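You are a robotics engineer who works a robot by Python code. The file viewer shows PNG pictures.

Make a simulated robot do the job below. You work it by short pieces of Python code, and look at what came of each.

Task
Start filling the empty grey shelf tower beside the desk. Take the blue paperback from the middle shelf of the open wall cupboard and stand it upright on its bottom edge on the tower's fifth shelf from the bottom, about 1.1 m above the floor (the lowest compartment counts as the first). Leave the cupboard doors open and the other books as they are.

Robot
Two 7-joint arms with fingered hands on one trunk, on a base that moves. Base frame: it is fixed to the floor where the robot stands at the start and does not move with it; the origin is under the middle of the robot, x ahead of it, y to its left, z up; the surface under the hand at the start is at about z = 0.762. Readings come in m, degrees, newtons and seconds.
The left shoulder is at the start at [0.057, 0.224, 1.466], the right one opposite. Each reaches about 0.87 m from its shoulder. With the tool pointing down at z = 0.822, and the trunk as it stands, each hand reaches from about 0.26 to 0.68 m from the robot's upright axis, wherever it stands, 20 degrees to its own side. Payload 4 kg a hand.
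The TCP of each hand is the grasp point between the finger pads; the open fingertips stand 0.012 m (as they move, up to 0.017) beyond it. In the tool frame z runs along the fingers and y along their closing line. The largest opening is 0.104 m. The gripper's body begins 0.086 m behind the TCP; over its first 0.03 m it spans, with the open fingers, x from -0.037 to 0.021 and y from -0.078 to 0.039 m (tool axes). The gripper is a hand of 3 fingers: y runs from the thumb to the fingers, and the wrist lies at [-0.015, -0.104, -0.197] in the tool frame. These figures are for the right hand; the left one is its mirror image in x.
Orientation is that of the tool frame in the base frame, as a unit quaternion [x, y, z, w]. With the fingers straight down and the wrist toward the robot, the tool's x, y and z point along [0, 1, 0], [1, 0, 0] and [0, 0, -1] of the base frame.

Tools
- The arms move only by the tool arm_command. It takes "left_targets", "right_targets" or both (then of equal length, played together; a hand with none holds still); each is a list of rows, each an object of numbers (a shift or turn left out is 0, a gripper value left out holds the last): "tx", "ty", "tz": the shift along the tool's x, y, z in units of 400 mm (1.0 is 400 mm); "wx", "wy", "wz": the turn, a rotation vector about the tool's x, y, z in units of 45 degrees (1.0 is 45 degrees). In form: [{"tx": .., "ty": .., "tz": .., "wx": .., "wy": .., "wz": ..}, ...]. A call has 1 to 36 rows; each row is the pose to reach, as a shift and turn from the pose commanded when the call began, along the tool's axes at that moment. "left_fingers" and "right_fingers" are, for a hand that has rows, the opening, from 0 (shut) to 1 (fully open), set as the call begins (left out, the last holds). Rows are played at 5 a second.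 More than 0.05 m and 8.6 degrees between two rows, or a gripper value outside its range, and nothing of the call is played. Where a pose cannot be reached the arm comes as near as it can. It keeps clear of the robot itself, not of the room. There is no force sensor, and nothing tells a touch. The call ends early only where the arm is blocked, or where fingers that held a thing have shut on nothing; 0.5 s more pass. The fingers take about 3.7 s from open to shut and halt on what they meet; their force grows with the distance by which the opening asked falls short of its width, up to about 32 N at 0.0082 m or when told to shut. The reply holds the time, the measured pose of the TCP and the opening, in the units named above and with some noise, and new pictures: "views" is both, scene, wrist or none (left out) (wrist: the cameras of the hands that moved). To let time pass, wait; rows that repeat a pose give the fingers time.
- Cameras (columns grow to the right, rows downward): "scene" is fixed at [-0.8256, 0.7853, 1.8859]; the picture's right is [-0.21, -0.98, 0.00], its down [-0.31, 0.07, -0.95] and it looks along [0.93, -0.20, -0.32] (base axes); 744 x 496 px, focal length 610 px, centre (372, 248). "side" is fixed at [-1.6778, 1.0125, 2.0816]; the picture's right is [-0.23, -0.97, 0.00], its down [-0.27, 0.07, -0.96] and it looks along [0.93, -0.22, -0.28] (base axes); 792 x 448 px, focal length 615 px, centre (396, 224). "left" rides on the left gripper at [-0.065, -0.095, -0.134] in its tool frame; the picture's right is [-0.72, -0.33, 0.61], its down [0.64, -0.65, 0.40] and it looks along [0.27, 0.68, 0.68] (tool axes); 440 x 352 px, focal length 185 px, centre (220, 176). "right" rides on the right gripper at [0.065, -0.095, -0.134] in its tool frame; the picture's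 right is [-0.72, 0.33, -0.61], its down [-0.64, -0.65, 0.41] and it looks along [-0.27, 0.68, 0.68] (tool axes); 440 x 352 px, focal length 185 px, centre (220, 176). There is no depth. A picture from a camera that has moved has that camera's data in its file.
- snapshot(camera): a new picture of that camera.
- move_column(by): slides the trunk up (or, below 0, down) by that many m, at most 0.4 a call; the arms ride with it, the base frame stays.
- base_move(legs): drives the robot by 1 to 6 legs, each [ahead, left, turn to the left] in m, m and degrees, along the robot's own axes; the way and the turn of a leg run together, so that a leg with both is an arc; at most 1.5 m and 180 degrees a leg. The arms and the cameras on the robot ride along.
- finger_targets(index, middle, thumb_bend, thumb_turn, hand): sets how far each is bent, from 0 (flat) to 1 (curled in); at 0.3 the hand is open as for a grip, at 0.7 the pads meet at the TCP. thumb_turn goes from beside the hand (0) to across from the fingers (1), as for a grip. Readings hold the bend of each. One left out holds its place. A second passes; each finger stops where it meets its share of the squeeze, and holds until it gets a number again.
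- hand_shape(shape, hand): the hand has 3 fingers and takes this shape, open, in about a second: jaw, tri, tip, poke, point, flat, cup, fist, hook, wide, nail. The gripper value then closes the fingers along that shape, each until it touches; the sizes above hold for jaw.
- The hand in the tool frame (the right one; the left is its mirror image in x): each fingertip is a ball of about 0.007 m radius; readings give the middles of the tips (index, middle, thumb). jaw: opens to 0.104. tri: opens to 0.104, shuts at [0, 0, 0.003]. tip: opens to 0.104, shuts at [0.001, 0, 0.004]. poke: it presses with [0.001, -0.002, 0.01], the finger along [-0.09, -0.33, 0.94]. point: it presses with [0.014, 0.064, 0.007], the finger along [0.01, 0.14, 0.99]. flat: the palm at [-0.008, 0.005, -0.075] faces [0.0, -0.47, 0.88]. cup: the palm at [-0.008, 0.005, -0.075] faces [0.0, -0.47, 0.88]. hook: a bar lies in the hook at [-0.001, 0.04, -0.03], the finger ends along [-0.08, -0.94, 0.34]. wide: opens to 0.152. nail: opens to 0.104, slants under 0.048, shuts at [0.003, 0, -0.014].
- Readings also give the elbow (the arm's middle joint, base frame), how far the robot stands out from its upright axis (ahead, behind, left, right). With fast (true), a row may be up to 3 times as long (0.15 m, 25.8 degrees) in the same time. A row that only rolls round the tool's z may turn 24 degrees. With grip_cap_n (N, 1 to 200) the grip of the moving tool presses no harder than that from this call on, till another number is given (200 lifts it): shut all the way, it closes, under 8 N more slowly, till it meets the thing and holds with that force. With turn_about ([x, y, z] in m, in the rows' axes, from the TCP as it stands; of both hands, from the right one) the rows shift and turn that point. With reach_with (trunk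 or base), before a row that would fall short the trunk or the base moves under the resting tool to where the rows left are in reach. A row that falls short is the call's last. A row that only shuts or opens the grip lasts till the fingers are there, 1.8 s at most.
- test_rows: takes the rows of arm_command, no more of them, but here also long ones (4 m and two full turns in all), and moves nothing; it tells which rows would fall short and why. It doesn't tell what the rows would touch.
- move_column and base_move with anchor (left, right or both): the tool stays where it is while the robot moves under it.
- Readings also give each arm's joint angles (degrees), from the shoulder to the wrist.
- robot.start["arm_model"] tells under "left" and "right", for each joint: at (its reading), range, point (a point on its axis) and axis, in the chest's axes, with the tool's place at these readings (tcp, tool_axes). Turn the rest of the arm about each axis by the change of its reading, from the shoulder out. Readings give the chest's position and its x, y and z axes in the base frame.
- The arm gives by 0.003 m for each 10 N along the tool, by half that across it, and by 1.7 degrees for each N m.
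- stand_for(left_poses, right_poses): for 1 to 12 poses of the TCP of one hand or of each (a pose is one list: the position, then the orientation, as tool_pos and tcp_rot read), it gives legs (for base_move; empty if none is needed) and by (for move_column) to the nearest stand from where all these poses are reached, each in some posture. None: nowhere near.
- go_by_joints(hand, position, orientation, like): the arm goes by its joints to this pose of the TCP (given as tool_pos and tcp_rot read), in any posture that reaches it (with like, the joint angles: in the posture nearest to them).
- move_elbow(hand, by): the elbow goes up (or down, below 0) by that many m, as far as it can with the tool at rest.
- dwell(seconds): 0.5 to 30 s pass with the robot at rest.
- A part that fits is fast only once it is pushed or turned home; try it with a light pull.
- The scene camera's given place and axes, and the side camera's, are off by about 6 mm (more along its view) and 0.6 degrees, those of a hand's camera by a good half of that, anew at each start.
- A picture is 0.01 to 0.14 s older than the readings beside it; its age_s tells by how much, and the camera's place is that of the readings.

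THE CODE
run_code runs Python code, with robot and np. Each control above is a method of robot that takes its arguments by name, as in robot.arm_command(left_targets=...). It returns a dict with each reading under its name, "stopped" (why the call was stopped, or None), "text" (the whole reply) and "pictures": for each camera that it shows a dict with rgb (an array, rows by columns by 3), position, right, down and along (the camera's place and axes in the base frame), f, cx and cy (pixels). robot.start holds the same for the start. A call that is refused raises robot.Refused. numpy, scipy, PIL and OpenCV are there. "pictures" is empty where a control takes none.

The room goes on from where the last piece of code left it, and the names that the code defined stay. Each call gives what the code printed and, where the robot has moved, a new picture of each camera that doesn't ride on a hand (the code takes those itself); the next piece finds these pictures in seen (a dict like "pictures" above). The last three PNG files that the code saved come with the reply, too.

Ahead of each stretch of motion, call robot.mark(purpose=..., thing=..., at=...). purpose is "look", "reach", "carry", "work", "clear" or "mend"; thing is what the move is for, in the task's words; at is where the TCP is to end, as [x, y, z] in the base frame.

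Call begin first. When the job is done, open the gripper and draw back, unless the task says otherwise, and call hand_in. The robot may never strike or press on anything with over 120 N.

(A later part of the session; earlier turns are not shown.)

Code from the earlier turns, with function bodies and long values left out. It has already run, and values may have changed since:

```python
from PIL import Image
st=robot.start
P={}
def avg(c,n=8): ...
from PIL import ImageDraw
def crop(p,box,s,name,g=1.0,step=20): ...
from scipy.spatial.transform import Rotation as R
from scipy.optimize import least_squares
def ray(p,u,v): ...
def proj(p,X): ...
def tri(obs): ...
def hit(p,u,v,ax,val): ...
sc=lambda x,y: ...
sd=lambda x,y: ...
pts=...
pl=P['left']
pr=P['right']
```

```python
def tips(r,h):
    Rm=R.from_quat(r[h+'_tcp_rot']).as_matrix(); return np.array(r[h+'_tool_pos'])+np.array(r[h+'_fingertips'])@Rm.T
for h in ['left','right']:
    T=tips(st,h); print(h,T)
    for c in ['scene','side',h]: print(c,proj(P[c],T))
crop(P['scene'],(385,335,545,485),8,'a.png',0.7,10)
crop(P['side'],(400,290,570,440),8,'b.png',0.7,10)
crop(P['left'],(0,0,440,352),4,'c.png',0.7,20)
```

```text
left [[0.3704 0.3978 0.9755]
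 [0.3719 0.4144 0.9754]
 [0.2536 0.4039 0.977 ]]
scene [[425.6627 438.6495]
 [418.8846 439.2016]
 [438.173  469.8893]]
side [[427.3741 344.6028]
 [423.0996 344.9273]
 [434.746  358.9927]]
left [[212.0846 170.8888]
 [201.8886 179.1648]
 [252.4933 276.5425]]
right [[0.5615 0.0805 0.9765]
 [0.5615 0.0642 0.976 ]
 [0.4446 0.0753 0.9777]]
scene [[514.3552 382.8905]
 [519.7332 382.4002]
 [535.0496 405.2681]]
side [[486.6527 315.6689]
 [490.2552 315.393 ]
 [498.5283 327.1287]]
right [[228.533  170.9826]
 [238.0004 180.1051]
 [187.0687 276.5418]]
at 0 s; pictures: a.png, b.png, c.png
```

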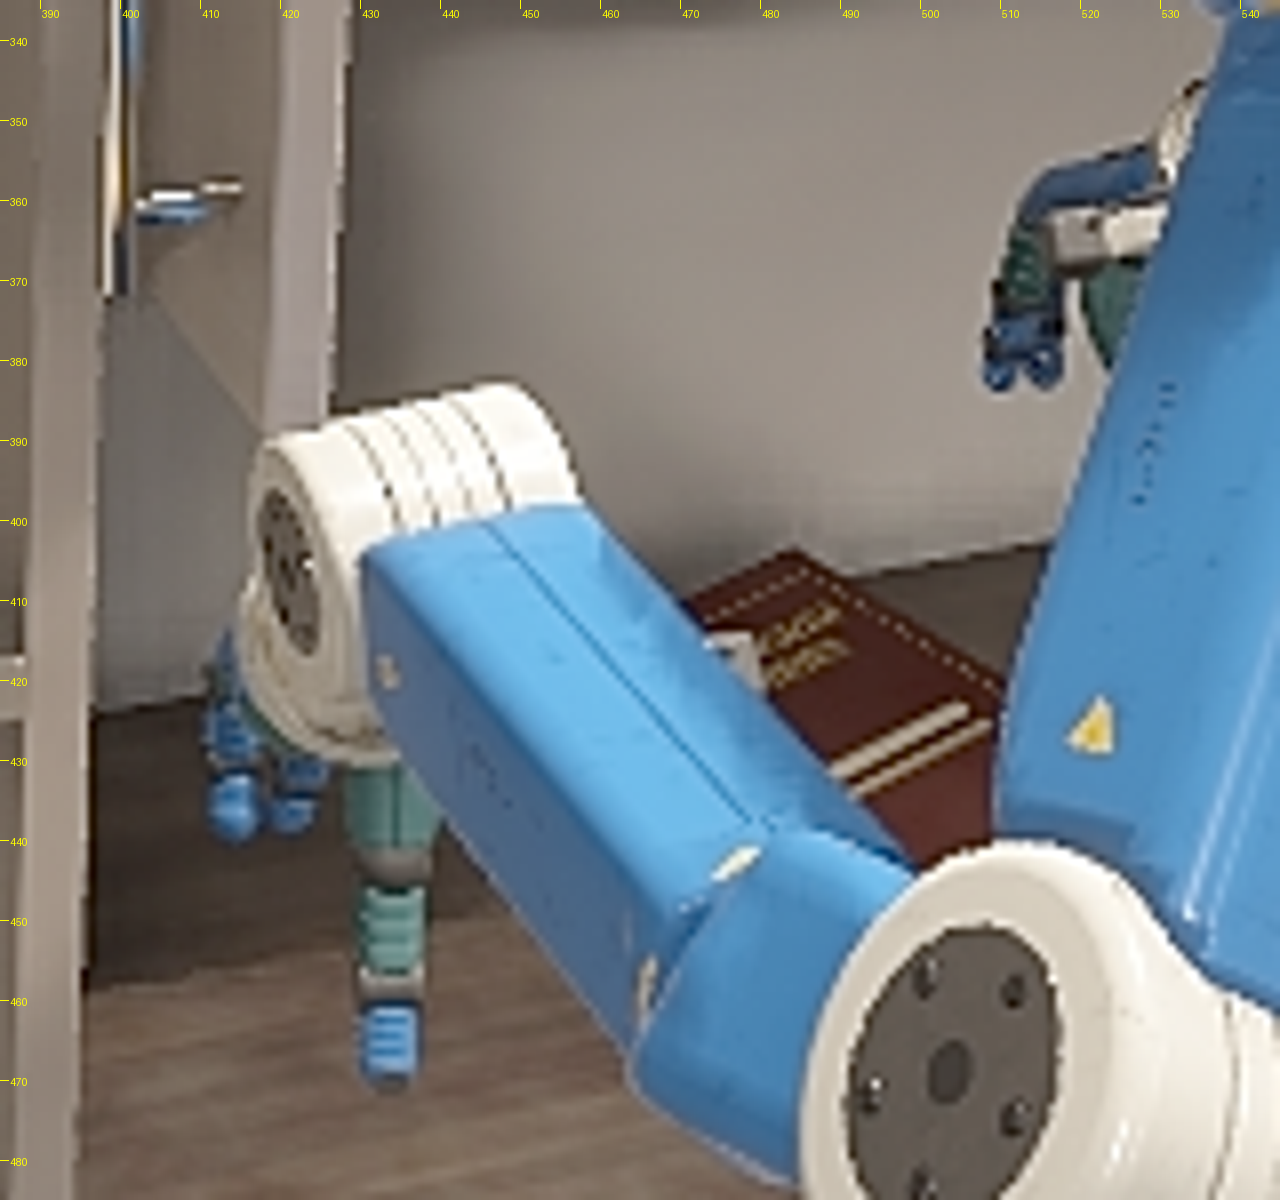

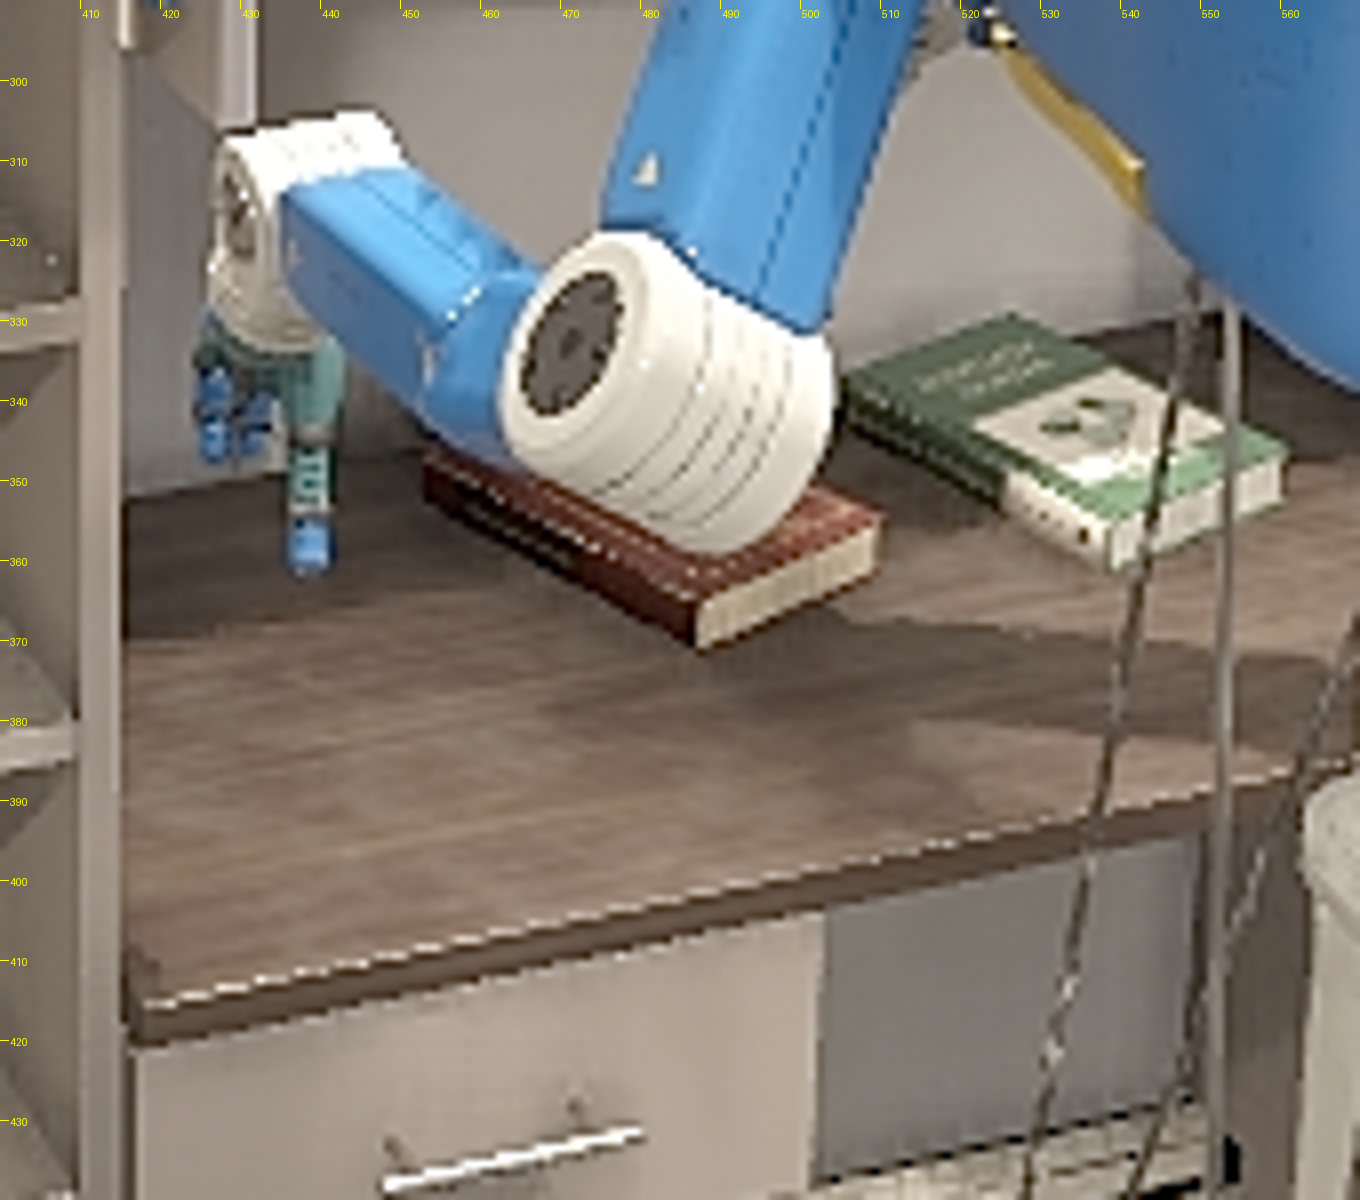

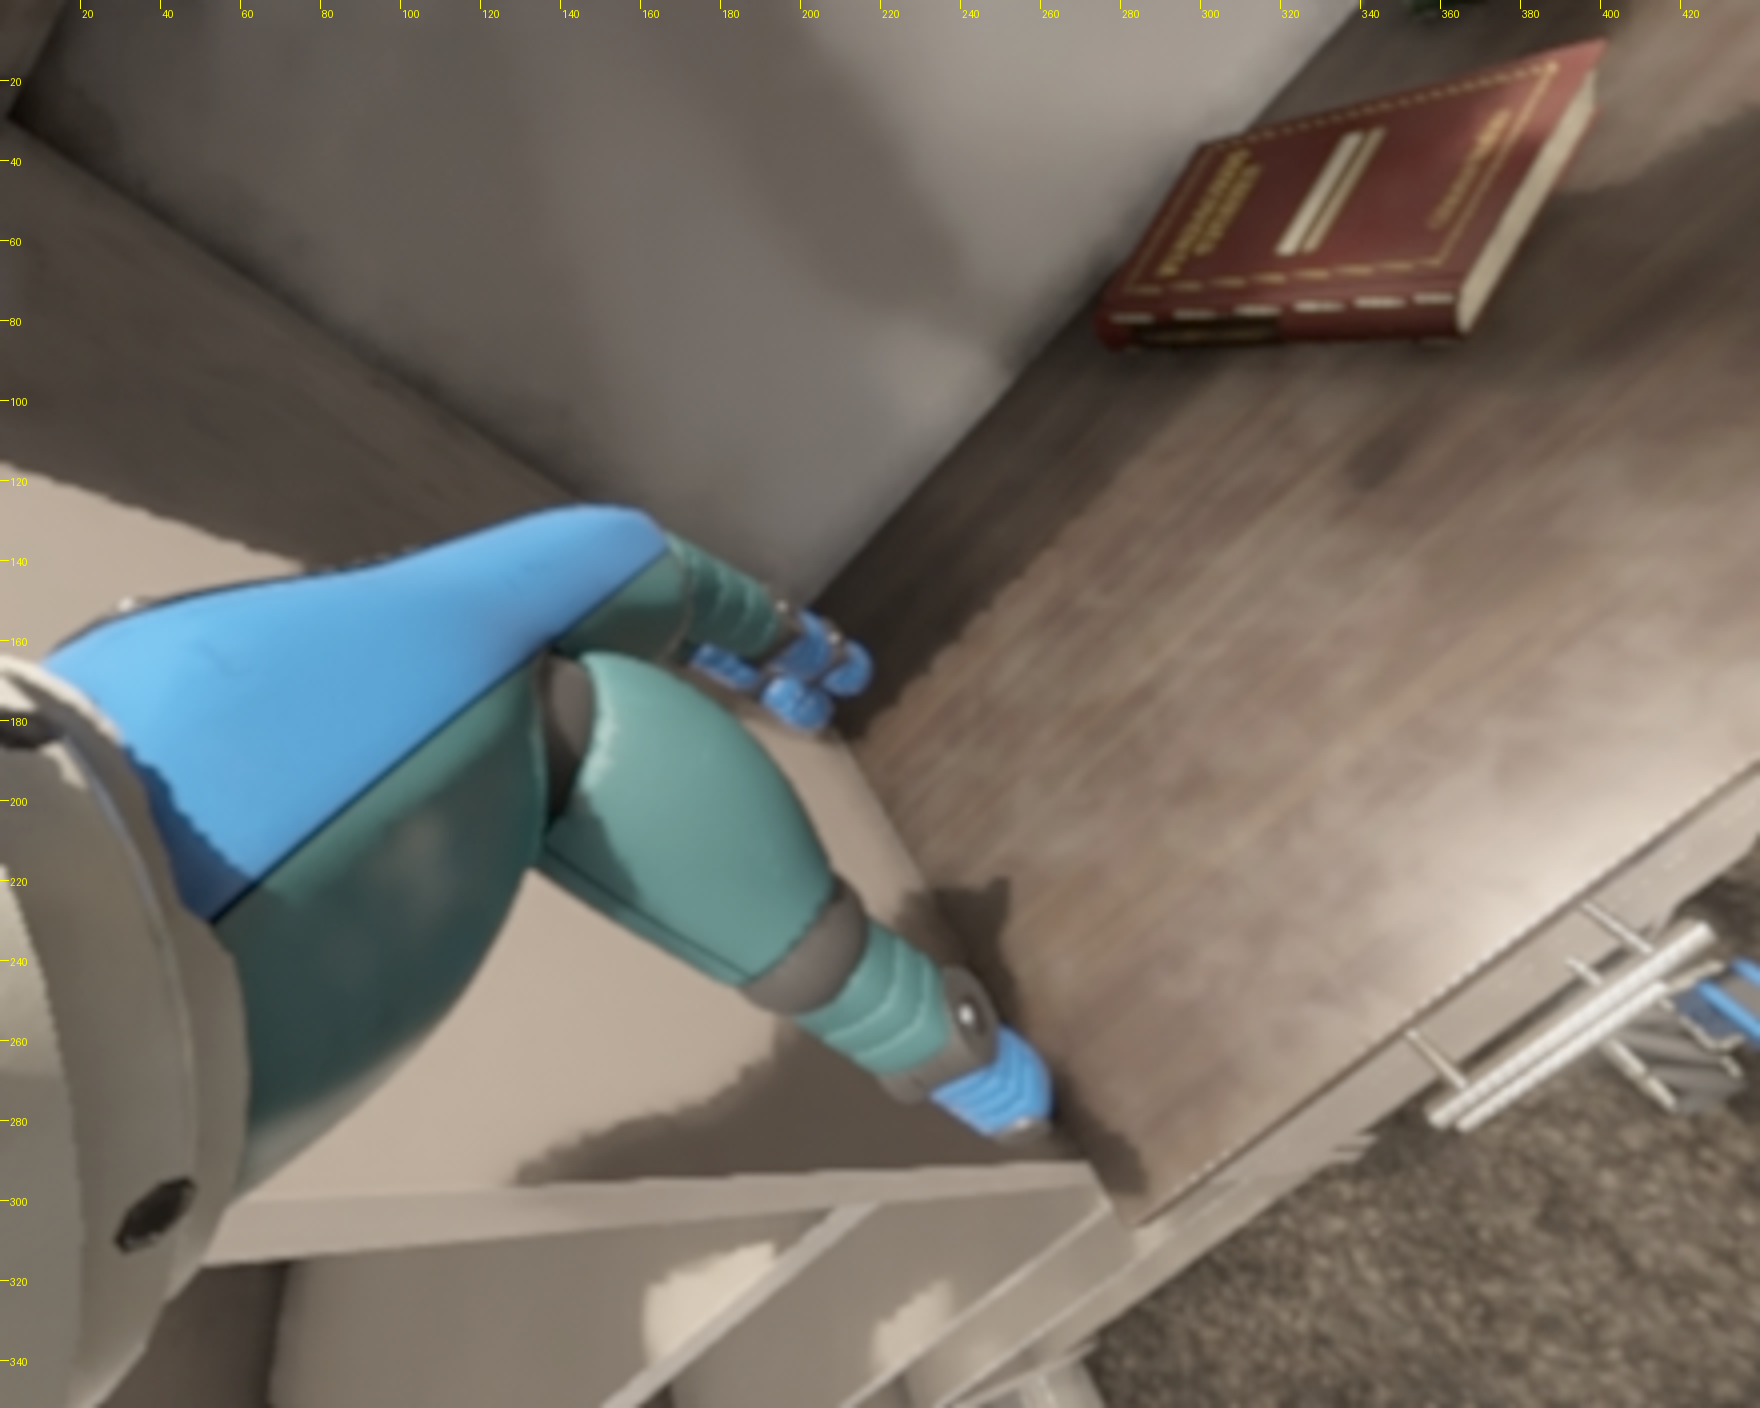

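```python
TL=tips(st,'left');TR=tips(st,'right')
S=lambda x,y:('scene',130+x/3,y/3); D=lambda x,y:('side',260+x/3,y/3); L=lambda x,y:('left',x/4,y/4)
S6=lambda x,y:('scene',420+x/6,80+y/6); D8=lambda x,y:('side',420+x/8,120+y/8)
Sa=lambda x,y:('scene',385+x/8,335+y/8); Db=lambda x,y:('side',400+x/8,290+y/8); Rr=lambda x,y:('right',(x-880)/2,y/2)
known=[(TL[0],('scene',421.5,436.3)),(TL[1],('scene',414.3,437)),(TL[2],('scene',433.7,467.5)),(TR[0],('scene',510,381.3)),(TR[1],('scene',515.4,381)),
(TL[0],('side',431.6,344.8)),(TL[1],('side',426.8,345.5)),(TL[2],('side',438.4,359.3)),
(TL[0],('left',211.5,167.5)),(TL[1],('left',201,176)),(TL[2],('left',252.5,274)),
(TR[0],Rr(1335,339)),(TR[1],Rr(1355,356)),(TR[2],Rr(1248,566))]
init=dict(th=0.11,af=0.33,bl=0.86,br=0.47,zA=1.88,zB=1.62,zC=1.36,zD=1.1,zE=0.84,zF=0.58,ab=0.75,aw=0.76,ad=0.30,bo=0.45,at=0.32,
 ac=0.62,bc=-0.07,zm=1.49,zt=1.81,zl=1.19,acb=0.8,ka=0.68,kb=0.8,kl=0.02,kr=0.0,kz=1.68)
M=[]; 
def add(pt,*obs):
    pt=list(pt)
    for i,q in enumerate(pt):
        if isinstance(q,tuple):
            n=f'_f{len(init)}'; init[n]=q[0]; pt[i]=n
    for o in obs: M.append((pt,o))
add(['af','bl','zA'],S(112,130),D(96,352)); add(['af','br','zA'],S(799,139),D(449,339))
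add(['af','bl','zB'],S(154,601),D(108,595)); add(['af','br','zB'],S(788,561),D(449,566))
add(['af','bl','zC'],S(189,996),D(120,819)); add(['af','br','zC'],S(780,923),D(449,777))
add(['af','bl','zD'],S(220,1349),D(131,1034)); add(['af','br','zD'],S(773,1250),D(448,981))
add(['af','bl','zE'],D(139,1197)); add(['af','br','zE'],D(447,1140),L(836,1208))
add(['af','br','zF'],D(446,1318))
add(['ab','br','zB'],S(622,446),D(340,500)); add(['ab','br','zC'],S(622,729),D(342,681)); add(['ab','br','zD'],S(623,988),D(344,856))
add(['ad',(0.44,),0.762],L(1138,1226)); add(['ad',(0.2,),0.762],L(1758,762)); add(['ad',(0.44,),0.762],Db(146,1006)); add(['ad',(-0.2,),0.762],Db(1290,772)); add(['ad',(-0.44,),0.762],D(1080,1122))
add(['aw',(0.4,),0.762],L(820,598)); add(['aw',(-0.1,),0.762],L(1358,0)); add(['aw',(0.4,),0.762],Db(128,499)); add(['aw',(-0.3,),0.762],Db(1170,320)); add(['aw',(0.4,),0.762],Sa(95,716)); add(['aw',(0,),0.762],Sa(1040,544))
add(['aw',(0.4,),0.762],Rr(880,28)); add(['aw',(-0.1,),0.762],Rr(1360,385))
add(['at','bo',0.762],L(1088,1162)); add([(0.5,),'bo',0.762],L(850,750)); add(['at','bo',(1.0,)],L(235,1207)); add(['at','br',(1.0,)],L(210,1265)); add(['aw','bo',(1.1,)],L(10,120)); add(['aw','bo',(0.9,)],L(570,495))
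add(['at','bo',(1.0,)],Sa(85,1000)); add(['at','bo',(0.9,)],Db(123,800))
add([(0.5,),(0.08,),0.762],L(1466,337),Db(700,655),Rr(1101,489))
add([(0.7,),(0.08,),(0.79,)],L(1200,146),Sa(793,548),Rr(1283,316))
add([(0.5,),(0.0,),(0.79,)],L(1606,40),Db(882,515))
add([(0.5,),(-0.2,),0.762],Db(1115,572),S(1343,1339),Rr(1335,592))
# cupboard
add(['ac','bc','zm'],S6(778,706),D8(695,588)); add(['ac',(0.25,),'zm'],S6(92,760)); add(['ac',(0.25,),'zm'],D8(108,645))
add(['ac','bc','zt'],S(1300,213),D(751,352)); add(['ac',(0.25,),'zt'],S(935,213)); add(['ac',(0.25,),'zt'],D(523,364))
add(['acb','bc',(1.7,)],S6(492,100)); add(['acb','bc',(1.7,)],D8(466,100)); add(['acb','bc',(1.4,)],S6(432,900))
add(['acb',(0.2,),'zm'],S6(110,592)); add(['acb',(0.2,),'zm'],D8(120,503))
add(['ka','kl','zm'],S6(539,682),D8(497,574)); add(['ka','kr','zm'],S6(581,678),D8(537,568)); add(['ka','kr','kz'],S6(620,234),D8(547,205))
add(['kb',(0.02,),'kz'],S6(429,204),D8(398,177)); add(['kb',(0.02,),'zm'],S6(396,626),D8(390,532))
cams=['scene','side','left','right']
def corr(p,x):
    q=dict(p); Rm=R.from_rotvec(x[:3]).as_matrix()
    for k in ['right','down','along']: q[k]=Rm@p[k]
    q['position']=p['position']+x[3:6]; return q
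def Fw(pt,th): 
    c,s=np.cos(th),np.sin(th); return np.array([c*pt[0]-s*pt[1],s*pt[0]+c*pt[1],pt[2]])
def fit():
    names=list(init)
    def res(x):
        C={c:corr(P[c],x[6*i:6*i+6]) for i,c in enumerate(cams)}; v=dict(zip(names,x[24:])); r=[]
        for X,(c,u,w) in known: r+=list((proj(C[c],X)-[u,w])/(0.6 if c in cams[:2] else 2))
        for pt,(c,u,w) in M:
            X=Fw([v[q] if isinstance(q,str) else q for q in pt],v['th']); r+=list((proj(C[c],X)-[u,w])/(0.6 if c in cams[:2] else 1))
        for i,c in enumerate(cams):
            k=1 if i<2 else 0.55
            r+=list(x[6*i:6*i+3]/np.radians(0.45*k))+list(x[6*i+3:6*i+6]/(0.005*k))
        return np.array(r)
    s=least_squares(res,np.r_[np.zeros(24),[init[n] for n in names]],loss='soft_l1',x_scale=0.01)
    sdv=np.sqrt(np.diag(np.linalg.pinv(s.jac.T@s.jac)))
    return s,dict(zip(names,s.x[24:])),dict(zip(names,sdv[24:]))
s,V,SD=fit()
for n in V:
    if n[0]!='_' or n in list(V)[-2:]: print(n,round(V[n],4),round(SD[n],4))
print(np.degrees(V['th'])); print(s.x[:24].reshape(4,6)); print(np.round(s.fun,1))
CX={c:s.x[6*i:6*i+6].copy() for i,c in enumerate(cams)}
C={c:corr(P[c],CX[c]) for c in cams}
```

```text
th 0.0983 0.0028
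af 0.3213 0.0019
bl 0.8629 0.0016
br 0.4792 0.0014
zA 1.8726 0.002
zB 1.6193 0.0016
zC 1.3691 0.0015
zD 1.1111 0.0017
zE 0.9006 0.0024
zF 0.6456 0.0031
ab 0.747 0.0042
aw 0.7524 0.002
ad 0.2927 0.0017
bo 0.4573 0.0016
at 0.3202 0.0018
ac 0.4816 0.0164
bc 0.022 0.0105
zm 1.5288 0.005
zt 1.8212 0.0023
zl 1.7294 0.0
acb 0.745 0.0194
ka 0.5447 0.0173
kb 0.6491 0.0188
kl 0.094 0.01
kr 0.0746 0.0101
kz 1.7089 0.0032
_f65 0.1036 0.01
_f66 0.1037 0.0099
5.632340548016667
[[-0.0116  0.0087 -0.0005  0.0038  0.0009  0.0003]
 [ 0.0052 -0.0027  0.0037  0.0002  0.0007  0.0011]
 [ 0.0008  0.0007  0.0019 -0.0019  0.0014 -0.0019]
 [ 0.0023 -0.0003 -0.0084  0.0045 -0.002  -0.0026]]
[-0.6 -0.2  0.1 -0.5 -0.6  0.1  0.6  0.2  0.6 -0.1 -0.6  1.4  0.3  0.8  0.5  1.2  0.1  0.3  0.2  0.2 -0.4 -0.8 -0.2  0.5 -0.3  0.9  0.1 -1.1 -0.5  0.8 -0.8
  0.3  0.3 -0.5  0.3 -0.8 -0.  -0.4 -0.4 -0.   0.5  0.1  0.2  0.3  0.6 -0.1 -0.5 -0.6 -0.   0.2  0.1  0.5  1.3 -0.8 -0.4 -1.1 -0.7  0.   0.6  0.5 -0.  -0.5
  1.1 -0.7  1.5  0.   1.6  0.  -1.5  0.7 -0.6 -0.5 -0.6  0.3 -0.  -0.6 -0.3  2.4  0.4  0.  -0.2 -0.3  0.3  0.4 -0.1 -0.4 -0.1 -0.6  0.   0.1 -0.6 -0.5  0.8
  0.7  0.   0.   0.   0.2  0.   0.  -0.  -0.   0.5 -0.8 -0.3  0.5 -0.5  0.2 -0.4  0.2 -0.  -1.7  0.1  2.5 -0.3  0.5  0.  -0.  -0.1 -0.  -0.1 -0.   0.   0.4
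  0.  -0.4  0.1  0.1 -0.4 -0.4 -0.4  0.1  0.   0.9 -0.1 -0.3 -0.2  0.4 -1.2 -0.4  0.9  0.2 -0.1 -0.2 -0.1  0.3 -0.3  0.5 -0.  -0.8 -0.  -0.4  0.7 -0.2 -0.2
  0.1  0.   0.5 -0.  -0.6  0.7  0.  -0.4 -0.  -0.6 -0.  -0.  -0.3  0.1  1.3 -0.4 -0.3  0.6  0.  -0.4  0.1 -0.3  0.6  0.3 -0.2  0.4  0.1 -0.2 -0.   0.4  0.2
  0.   0.  -0.  -0.1 -1.5  1.1 -0.1  0.8  0.2  0.1  0.7 -0.3  0.5  0.   0.1  0.2  0.2  0.2  0.4 -0.7  0.5 -0.7  0.5 -0.1 -2.   1.6 -0.7 -0.9]
at 0 s; pictures: none, as the robot has not moved
```

```python
th=V['th']; RF=R.from_euler('z',th).as_matrix()
toF=lambda X:np.array(X)@RF; toB=lambda X:np.array(X)@RF.T
def hitF(o,ax,val,CC=None):
    p=(CC or C)[o[0]]; oo,d=ray(p,o[1],o[2]); oo=toF(oo); d=toF(d); return oo+d*(val-oo[ax])/d[ax]
def triF(*obs): 
    X,e=tri([(C[c],u,v) for c,u,v in obs]); return toF(X),e
print('cup bottom', hitF(S(897,990),0,0.47),hitF(S(1190,948),0,0.47),hitF(D(517,834),0,0.47), hitF(L(10,120),0,0.752))
for z in [1.22,1.24,1.26]:
    print(z,'door bottom',hitF(Sa(140,285),2,z),hitF(Sa(262,430),2,z),hitF(Db(130,55),2,z),hitF(Db(220,130),2,z))
print('handle',triF(S(813,925),D(468,773)),triF(S(808,1115),D(468,888)))
for a in [0.2,0.24,0.28,0.46]:
    print(a,'Ldoor edge',hitF(S(905,400),0,a),hitF(S(927,400),0,a),hitF(D(508,400),0,a),hitF(D(522,400),0,a))
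    print(a,'Rdoor edge',hitF(S(1560,200),0,a),hitF(S(1590,200),0,a),hitF(D(879,200),0,a),hitF(D(897,100),0,a))
print('R hinge',hitF(S(1320,200),0,0.46),hitF(D(765,250),0,0.46))
for a in [0.1,0.15,0.2,0.25,0.32]:
    print(a,'wall',hitF(S(60,800),0,a),hitF(S(76,800),0,a),hitF(D(90,800),0,a))
crop(P['scene'],(540,0,700,250),5,'a.png',1.6,10)
crop(P['side'],(490,10,600,230),6,'b.png',2.5,10)
crop(P['scene'],(110,200,220,330),8,'c.png',0.8,10)
print(robot.test_rows(left_targets=[{'tz':-0.1}]))
```

```text
cup bottom [0.47   0.3247 1.2256] [0.47   0.0587 1.2275] [0.47   0.3328 1.2262] [0.752  0.4562 1.2218]
1.22 door bottom [0.3199 0.448  1.22  ] [0.2449 0.4432 1.22  ] [0.3326 0.4504 1.22  ] [0.243 0.443 1.22 ]
1.24 door bottom [0.288  0.4604 1.24  ] [0.2153 0.4558 1.24  ] [0.2885 0.4672 1.24  ] [0.2009 0.4599 1.24  ]
1.26 door bottom [0.2562 0.4729 1.26  ] [0.1857 0.4684 1.26  ] [0.2444 0.4839 1.26  ] [0.1589 0.4769 1.26  ]
handle (array([0.2565, 0.4804, 1.3967]), [array([-0.1,  0. ]), array([0.1, 0. ])]) (array([0.2609, 0.4782, 1.2558]), [array([-0.2,  0. ]), array([0.1, 0. ])])
0.2 Ldoor edge [0.2    0.4571 1.737 ] [0.2    0.4439 1.7366] [0.2    0.4596 1.8198] [0.2   0.444 1.819]
0.2 Rdoor edge [0.2    0.0358 1.843 ] [0.2    0.0137 1.843 ] [0.2    0.0332 2.0128] [0.2    0.019  2.1153]
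0.24 Ldoor edge [0.24   0.4399 1.7307] [0.24   0.4261 1.7303] [0.24   0.4435 1.8138] [0.24   0.4276 1.813 ]
0.24 Rdoor edge [0.24   0.0007 1.8412] [ 0.24   -0.0224  1.8412] [0.24   0.0074 2.0112] [ 0.24   -0.0071  2.1161]
0.28 Ldoor edge [0.28   0.4226 1.7244] [0.28   0.4082 1.7239] [0.28   0.4274 1.8079] [0.28   0.4111 1.8071]
0.28 Rdoor edge [ 0.28   -0.0345  1.8393] [ 0.28   -0.0586  1.8393] [ 0.28   -0.0183  2.0096] [ 0.28   -0.0332  2.1168]
0.46 Ldoor edge [0.46   0.3449 1.6958] [0.46   0.328  1.6953] [0.46   0.3548 1.7811] [0.46   0.337  1.7802]
0.46 Rdoor edge [ 0.46   -0.1928  1.8311] [ 0.46   -0.2211  1.831 ] [ 0.46   -0.1342  2.0025] [ 0.46   -0.1506  2.1201]
R hinge [0.46   0.022  1.8312] [0.46   0.021  1.9462]
0.1 wall [0.1    0.9121 1.5836] [0.1    0.9052 1.5829] [0.1    0.926  1.4741]
0.15 wall [0.15   0.915  1.5656] [0.15   0.9077 1.5649] [0.15   0.9186 1.4559]
0.2 wall [0.2    0.9179 1.5476] [0.2    0.9102 1.5469] [0.2    0.9113 1.4377]
0.25 wall [0.25   0.9208 1.5296] [0.25   0.9127 1.5288] [0.25   0.9039 1.4195]
0.32 wall [0.32   0.9249 1.5045] [0.32   0.9162 1.5036] [0.32   0.8935 1.394 ]
{'stopped': None, 'text': 'every row is in reach\nleft fingertips at the last pose, as now bent (base frame): [[0.369, 0.397, 1.018], [0.37, 0.414, 1.017], [0.252, 0.403, 1.019]]', 'every row is in reach': '', 'left fingertips at the last pose, as now bent (base frame)': [[0.369, 0.397, 1.018], [0.37, 0.414, 1.017], [0.252, 0.403, 1.019]], 'pictures': {}}
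at 0 s; pictures: scene, side, a.png, b.png, c.png
```

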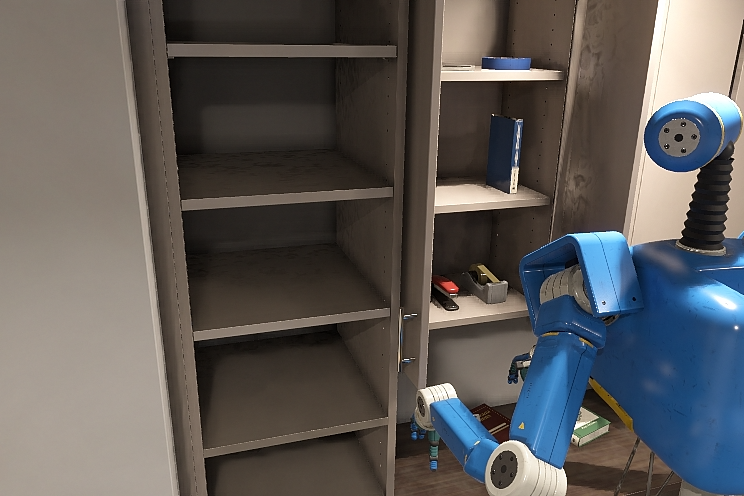

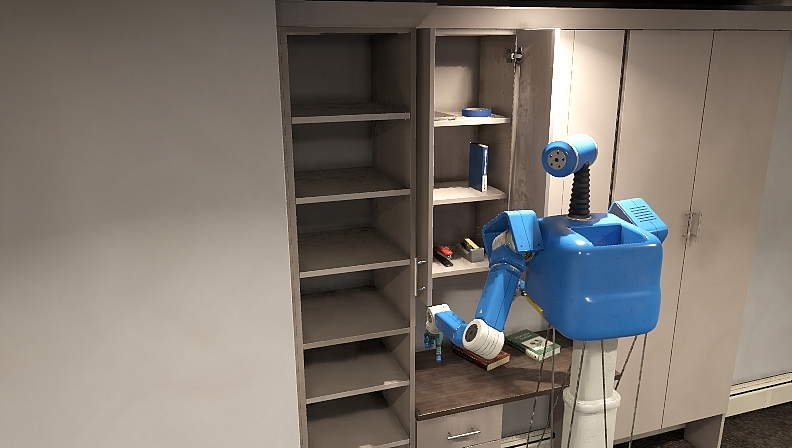

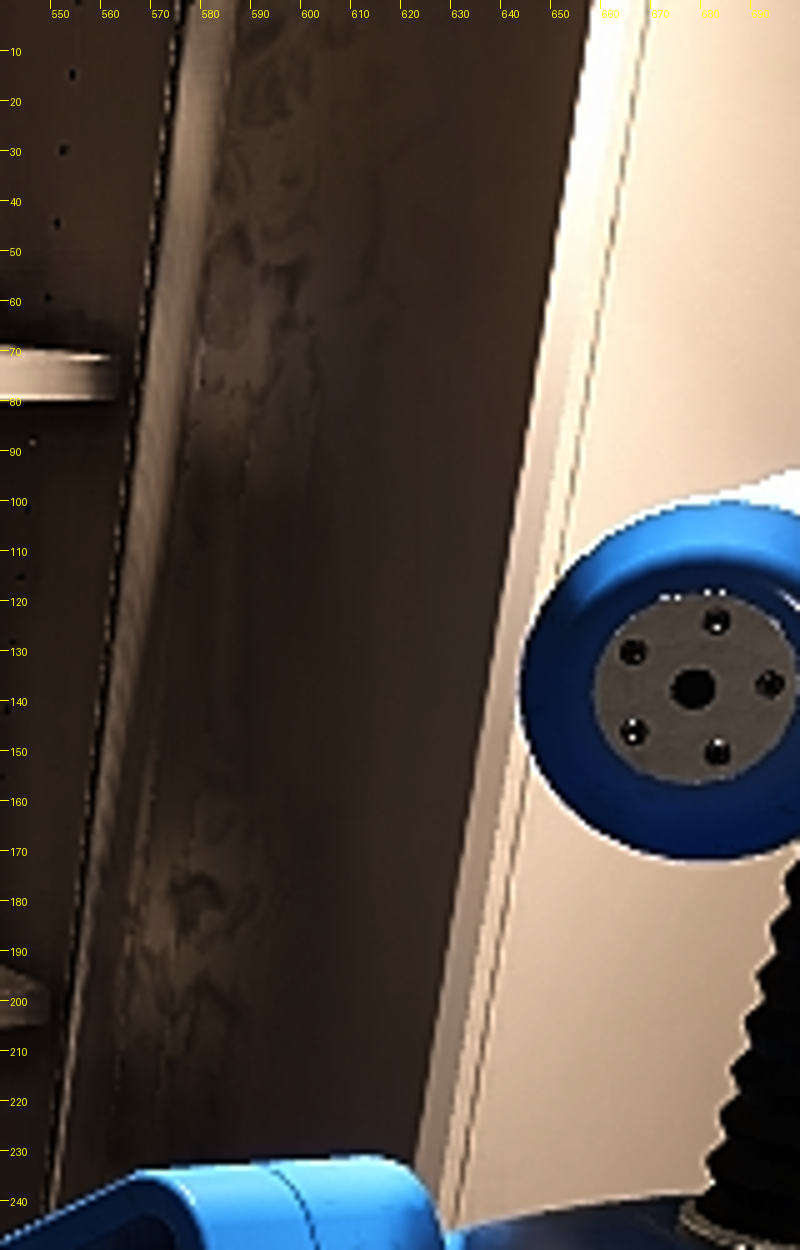

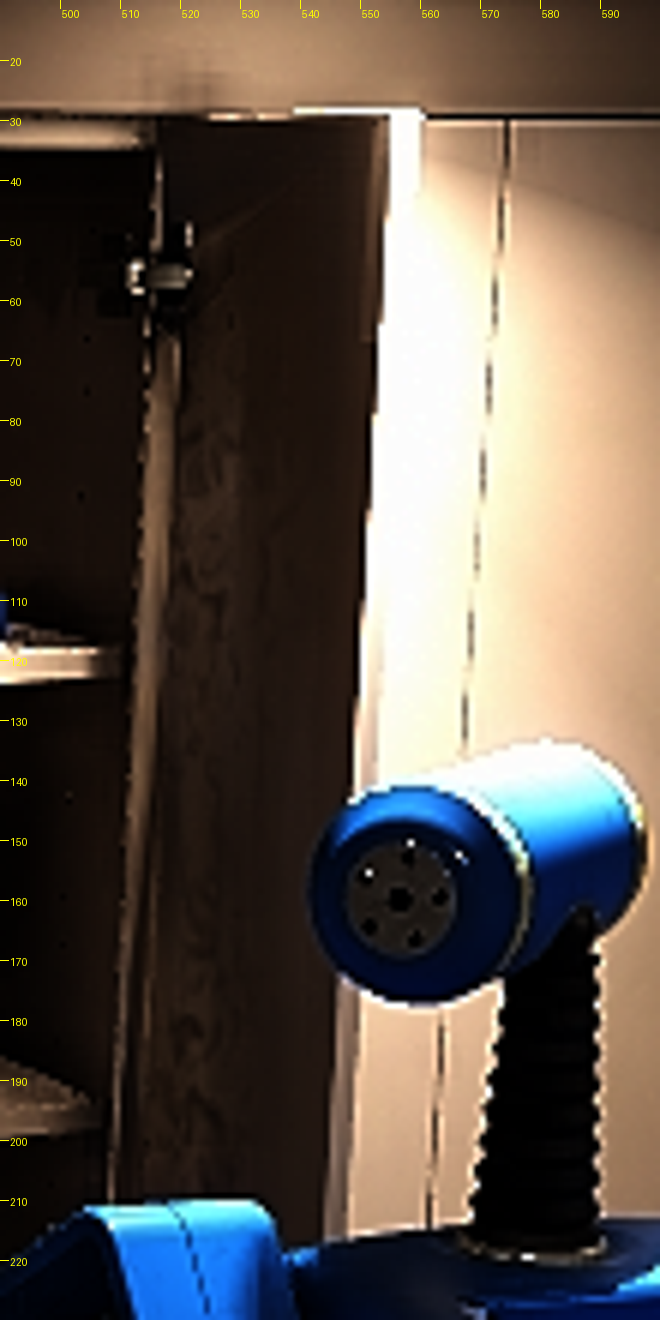

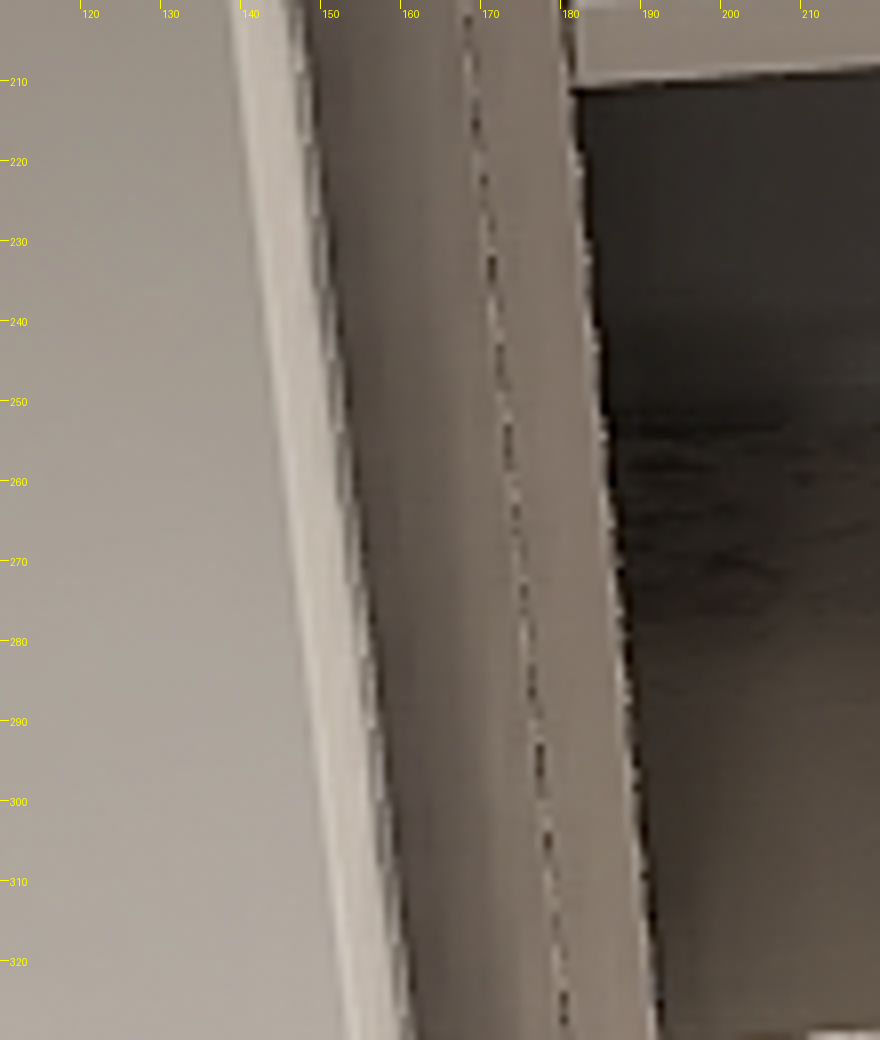

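```python
from scipy.spatial.transform import Slerp
from scipy.interpolate import PchipInterpolator, CubicSpline
AM=st['arm_model']
def fk(q,h='left'):
    m=AM[h]; Rc=np.eye(3); t=np.zeros(3); pts=[]; axs=[]
    for i in range(7):
        p=np.array(m['point'][i]); a=np.array(m['axis'][i]); a=a/np.linalg.norm(a)
        pts.append(Rc@p+t); axs.append(Rc@a)
        Ri=R.from_rotvec(a*np.radians(q[i]-m['at'][i])).as_matrix()
        t=t+Rc@(p-Ri@p); Rc=Rc@Ri
    return Rc@np.array(m['tcp'])+t, Rc@np.array(m['tool_axes']).T, np.array(pts), np.array(axs)
def ik(p,Rm,q0,h='left',qr=None,w=0.0):
    rg=np.array(AM[h]['range'])
    def res(q):
        pp,RR,_,_=fk(q,h)
        r=np.r_[(pp-p)*1000,R.from_matrix(RR@Rm.T).as_rotvec()*300,(q-q0)*0.05]
        if qr is not None: r=np.r_[r,(q-qr)[:4]*w]
        return r
    s=least_squares(res,np.clip(q0,rg[:,0]+1e-3,rg[:,1]-1e-3),bounds=(rg[:,0],rg[:,1])); return s.x,np.linalg.norm(s.fun[:6])
RG=np.array([[0,0,1],[0,-1,0],[1,0,0.]])  # columns: x up, y right, z ahead (furniture frame)
Rz=lambda d:R.from_euler('z',d,degrees=True).as_matrix()
def stand(sh,hd): 
    Rb=Rz(hd); return np.r_[(np.r_[sh,0]-Rb@[0.057,0.224,0])[:2],1.4603],Rb
def dense(W,ds=0.04,da=7):
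    out=[]
    for (p0,R0),(p1,R1) in zip(W[:-1],W[1:]):
        p0=np.array(p0);p1=np.array(p1); rv=R.from_matrix(R1@R0.T).as_rotvec()
        n=int(np.ceil(max(np.linalg.norm(p1-p0)/ds,np.degrees(np.linalg.norm(rv))/da,1)))
        for i in range(1,n+1): out.append((p0+(p1-p0)*i/n,R.from_rotvec(rv*i/n).as_matrix()@R0))
    return out
def rows_from(p0,R0,path):
    rows=[]
    for p,Rm in path:
        t=R0.T@(np.array(p)-p0)/0.4; w=np.degrees(R.from_matrix(R0.T@Rm).as_rotvec())/45
        rows.append(dict(zip(['tx','ty','tz','wx','wy','wz'],map(float,np.r_[t,w]))))
    return rows
def sl(R0,R1,f): return R.from_rotvec(R.from_matrix(R1@R0.T).as_rotvec()*f).as_matrix()@R0
def sim(c,Rb,path,q,every=2,w=0.015):
    for i,(p,Rm) in enumerate(path):
        q,e=ik(Rb.T@(p-c),Rb.T@Rm,q,qr=np.array([10,25,0,90,0,0,0.]),w=w); pts=fk(q)[2]@Rb.T+c
        if i%every==0 or e>1: print(i,np.round(p,2),np.round(q),round(e,1),'el',np.round(pts[3],2),'wr',np.round(pts[5],2))
    return q
q0=np.array(st['left_joint angles'])
c,Rb=stand([-0.17,0.36],-20); print(c)
p0,R0,_,_=fk(q0); p0=Rb@p0+c; R0=Rb@R0; print(p0)
print('right arm',fk(st['right_joint angles'],'right')[2]@Rb.T+c)
W=[(p0,R0),([0.19,0.30,1.22],sl(R0,RG,0.45)),([0.27,0.17,1.5],sl(R0,RG,0.85)),([0.36,0.10,1.63],RG),([0.59,0.088,1.63],RG),([0.38,0.11,1.64],RG),([0.24,0.24,1.5],RG),([0.14,0.38,1.33],RG),([0.14,0.52,1.26],RG),([0.22,0.6,1.23],RG),([0.41,0.6,1.22],RG)]
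sim(c,Rb,dense(W),q0)
print(robot.test_rows(left_targets=rows_from(p0,R0,W[1:]))['text'])
```

```text
[-0.3002  0.169   1.4603]
[0.1284 0.4398 0.982 ]
right arm [[-0.2899 -0.0021  1.461 ]
 [-0.3036 -0.0707  1.4637]
 [-0.2612 -0.0958  1.3814]
 [-0.1424 -0.1323  1.1926]
 [-0.0596 -0.0689  1.1702]
 [ 0.0923  0.0867  1.1778]
 [ 0.1234  0.0755  1.1339]]
0 [0.14 0.42 1.01] [-38.  29.  10. 125.  32. -49.  -6.] 0.0 el [-0.28  0.55  1.23] wr [0.03 0.47 1.2 ]
2 [0.15 0.39 1.07] [-36.  28.   8. 136.  22. -53.  -7.] 0.0 el [-0.28  0.54  1.23] wr [0.02 0.42 1.25]
4 [0.17 0.35 1.13] [-32.  28.   5. 144.  13. -57.  -9.] 0.0 el [-0.26  0.54  1.21] wr [0.01 0.39 1.29]
5 [0.17 0.33 1.16] [-29.  37.   1. 144.   8. -56.  -2.] 16.5 el [-0.22  0.57  1.23] wr [0.02 0.37 1.3 ]
6 [0.18 0.32 1.19] [-24.  34.  -0. 144.   7. -57.  -9.] 31.3 el [-0.2   0.55  1.21] wr [0.03 0.36 1.31]
7 [0.19 0.3  1.22] [-19.  27.  -0. 144.   7. -60. -20.] 43.4 el [-0.19  0.52  1.18] wr [0.04 0.34 1.32]
8 [0.2  0.28 1.25] [-11.  23.  -0. 144.   7. -65. -28.] 53.4 el [-0.15  0.49  1.17] wr [0.06 0.32 1.35]
9 [0.21 0.27 1.29] [ -3.  20.  -0. 144.   6. -72. -35.] 59.0 el [-0.11  0.45  1.16] wr [0.07 0.3  1.38]
10 [0.22 0.25 1.32] [  6.  17.  -0. 144.   5. -78. -41.] 59.9 el [-0.07  0.42  1.16] wr [0.08 0.28 1.41]
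11 [0.23 0.24 1.36] [ 14.  16.  -0. 144.   5. -84. -46.] 56.2 el [-0.03  0.39  1.17] wr [0.08 0.27 1.45]
12 [0.24 0.22 1.4 ] [ 21.  16.  -0. 144.   6. -89. -49.] 48.4 el [0.01 0.38 1.19] wr [0.08 0.26 1.48]
13 [0.25 0.2  1.43] [ 28.  17.  -0. 144.   8. -91. -52.] 37.2 el [0.04 0.36 1.21] wr [0.08 0.25 1.5 ]
14 [0.26 0.19 1.46] [ 33.  18.  -0. 144.  10. -93. -55.] 22.9 el [0.06 0.36 1.22] wr [0.08 0.25 1.53]
15 [0.27 0.17 1.5 ] [ 37.  20.  -0. 144.  12. -93. -57.] 6.0 el [0.08 0.36 1.24] wr [0.07 0.25 1.55]
16 [0.29 0.16 1.53] [ 41.  21.   0. 140.  14. -91. -59.] 0.0 el [0.1  0.35 1.26] wr [0.08 0.24 1.56]
18 [0.32 0.13 1.58] [ 50.  23.   0. 130.  18. -86. -64.] 0.0 el [0.13 0.34 1.3 ] wr [0.12 0.22 1.6 ]
20 [0.36 0.1  1.63] [ 58.  25.  -0. 118.  23. -80. -71.] 0.0 el [0.15 0.33 1.35] wr [0.16 0.2  1.65]
22 [0.44 0.1  1.63] [ 60.  26.   1. 103.  26. -69. -77.] 0.0 el [0.16 0.33 1.36] wr [0.24 0.2  1.65]
24 [0.51 0.09 1.63] [ 65.  27.   1.  85.  30. -57. -85.] 0.0 el [0.17 0.32 1.39] wr [0.32 0.2  1.65]
26 [0.59 0.09 1.63] [ 74.  27.   1.  61.  37. -46. -97.] 0.0 el [0.17 0.3  1.44] wr [0.39 0.19 1.65]
28 [0.52 0.1  1.63] [ 66.  27.   2.  83.  31. -57. -86.] 0.0 el [0.17 0.32 1.39] wr [0.32 0.2  1.65]
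30 [0.45 0.1  1.64] [ 61.  27.   2. 100.  27. -67. -79.] 0.0 el [0.16 0.33 1.37] wr [0.25 0.21 1.65]
32 [0.38 0.11 1.64] [ 59.  26.   1. 114.  25. -78. -73.] 0.0 el [0.16 0.33 1.36] wr [0.18 0.21 1.66]
34 [0.33 0.15 1.59] [ 48.  28.   5. 129.  28. -82. -72.] 0.0 el [0.13 0.37 1.31] wr [0.14 0.26 1.61]
36 [0.29 0.2  1.55] [ 35.  28.  11. 143.  32. -83. -72.] 0.0 el [0.09 0.41 1.26] wr [0.09 0.3  1.56]
37 [0.26 0.22 1.52] [-43. 110.  56. 144.  10. -40.  14.] 1.8 el [-0.03  0.63  1.58] wr [0.07 0.32 1.54]
38 [0.24 0.24 1.5 ] [-66. 105.  72. 144.   3. -34.  15.] 26.9 el [-0.06  0.64  1.57] wr [0.07 0.35 1.52]
39 [0.23 0.26 1.48] [-66.  99.  65. 144.  -9. -27.  22.] 42.9 el [-0.08  0.65  1.55] wr [0.07 0.38 1.5 ]
40 [0.21 0.28 1.45] [-66.  93.  57. 144. -30. -22.  35.] 53.8 el [-0.11  0.67  1.53] wr [0.07 0.41 1.47]
41 [0.2  0.3  1.43] [-66.  86.  49. 144. -57. -19.  52.] 59.0 el [-0.14  0.68  1.51] wr [0.06 0.44 1.43]
42 [0.18 0.32 1.4 ] [-66.  79.  40. 144. -82. -19.  69.] 58.6 el [-0.18  0.68  1.49] wr [0.04 0.46 1.39]
43 [0.17 0.34 1.38] [ -66.   71.   34.  144. -105.  -18.   84.] 53.2 el [-0.22  0.68  1.46] wr [0.01 0.48 1.36]
44 [0.15 0.36 1.35] [ -66.   61.   29.  144. -131.  -17.  102.] 43.5 el [-0.27  0.66  1.43] wr [-0.01  0.5   1.34]
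45 [0.14 0.38 1.33] [ -66.   49.   27.  144. -164.  -17.  128.] 30.3 el [-0.32  0.64  1.4 ] wr [-0.04  0.51  1.32]
46 [0.14 0.42 1.31] [ -66.   47.   26.  144. -164.  -15.  127.] 18.8 el [-0.33  0.63  1.39] wr [-0.05  0.51  1.32]
47 [0.14 0.45 1.3 ] [ -66.   47.   25.  137. -164.  -22.  127.] 27.7 el [-0.33  0.63  1.4 ] wr [-0.04  0.54  1.29]
48 [0.14 0.48 1.28] [ -66.   49.   25.  129. -164.  -31.  127.] 32.4 el [-0.32  0.63  1.4 ] wr [-0.04  0.58  1.27]
49 [0.14 0.52 1.26] [ -66.   51.   24.  120. -164.  -39.  128.] 32.3 el [-0.32  0.64  1.4 ] wr [-0.04  0.62  1.25]
50 [0.17 0.55 1.25] [ -66.   55.   26.  114. -164.  -42.  133.] 13.4 el [-0.3   0.65  1.41] wr [-0.02  0.65  1.25]
52 [0.22 0.6  1.23] [ -59.   62.   24.   99. -164.  -48.  138.] 0.0 el [-0.25  0.67  1.41] wr [0.02 0.7  1.25]
54 [0.3  0.6  1.23] [ -44.   68.   16.   90. -164.  -45.  142.] 0.0 el [-0.18  0.67  1.39] wr [0.1  0.7  1.24]
56 [0.37 0.6  1.22] [ -26.   72.    3.   77. -164.  -45.  145.] 0.0 el [-0.11  0.66  1.37] wr [0.17 0.7  1.24]
left hand would fall short: row 1, 2, 3, 4, 6, 7, 8, 9 (row 1: joint 4 at its end (1 is at the shoulder); short by 0.102 m and 17.0 degrees; another posture of the arm reaches the last pose; with reach_with the robot looks for a place from which the rows are in reach)
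left fingertips at the last pose, as now bent (base frame): [[0.544, 0.597, 1.212], [0.545, 0.597, 1.229], [0.503, 0.707, 1.217]]
at 0 s; pictures: scene, side
```

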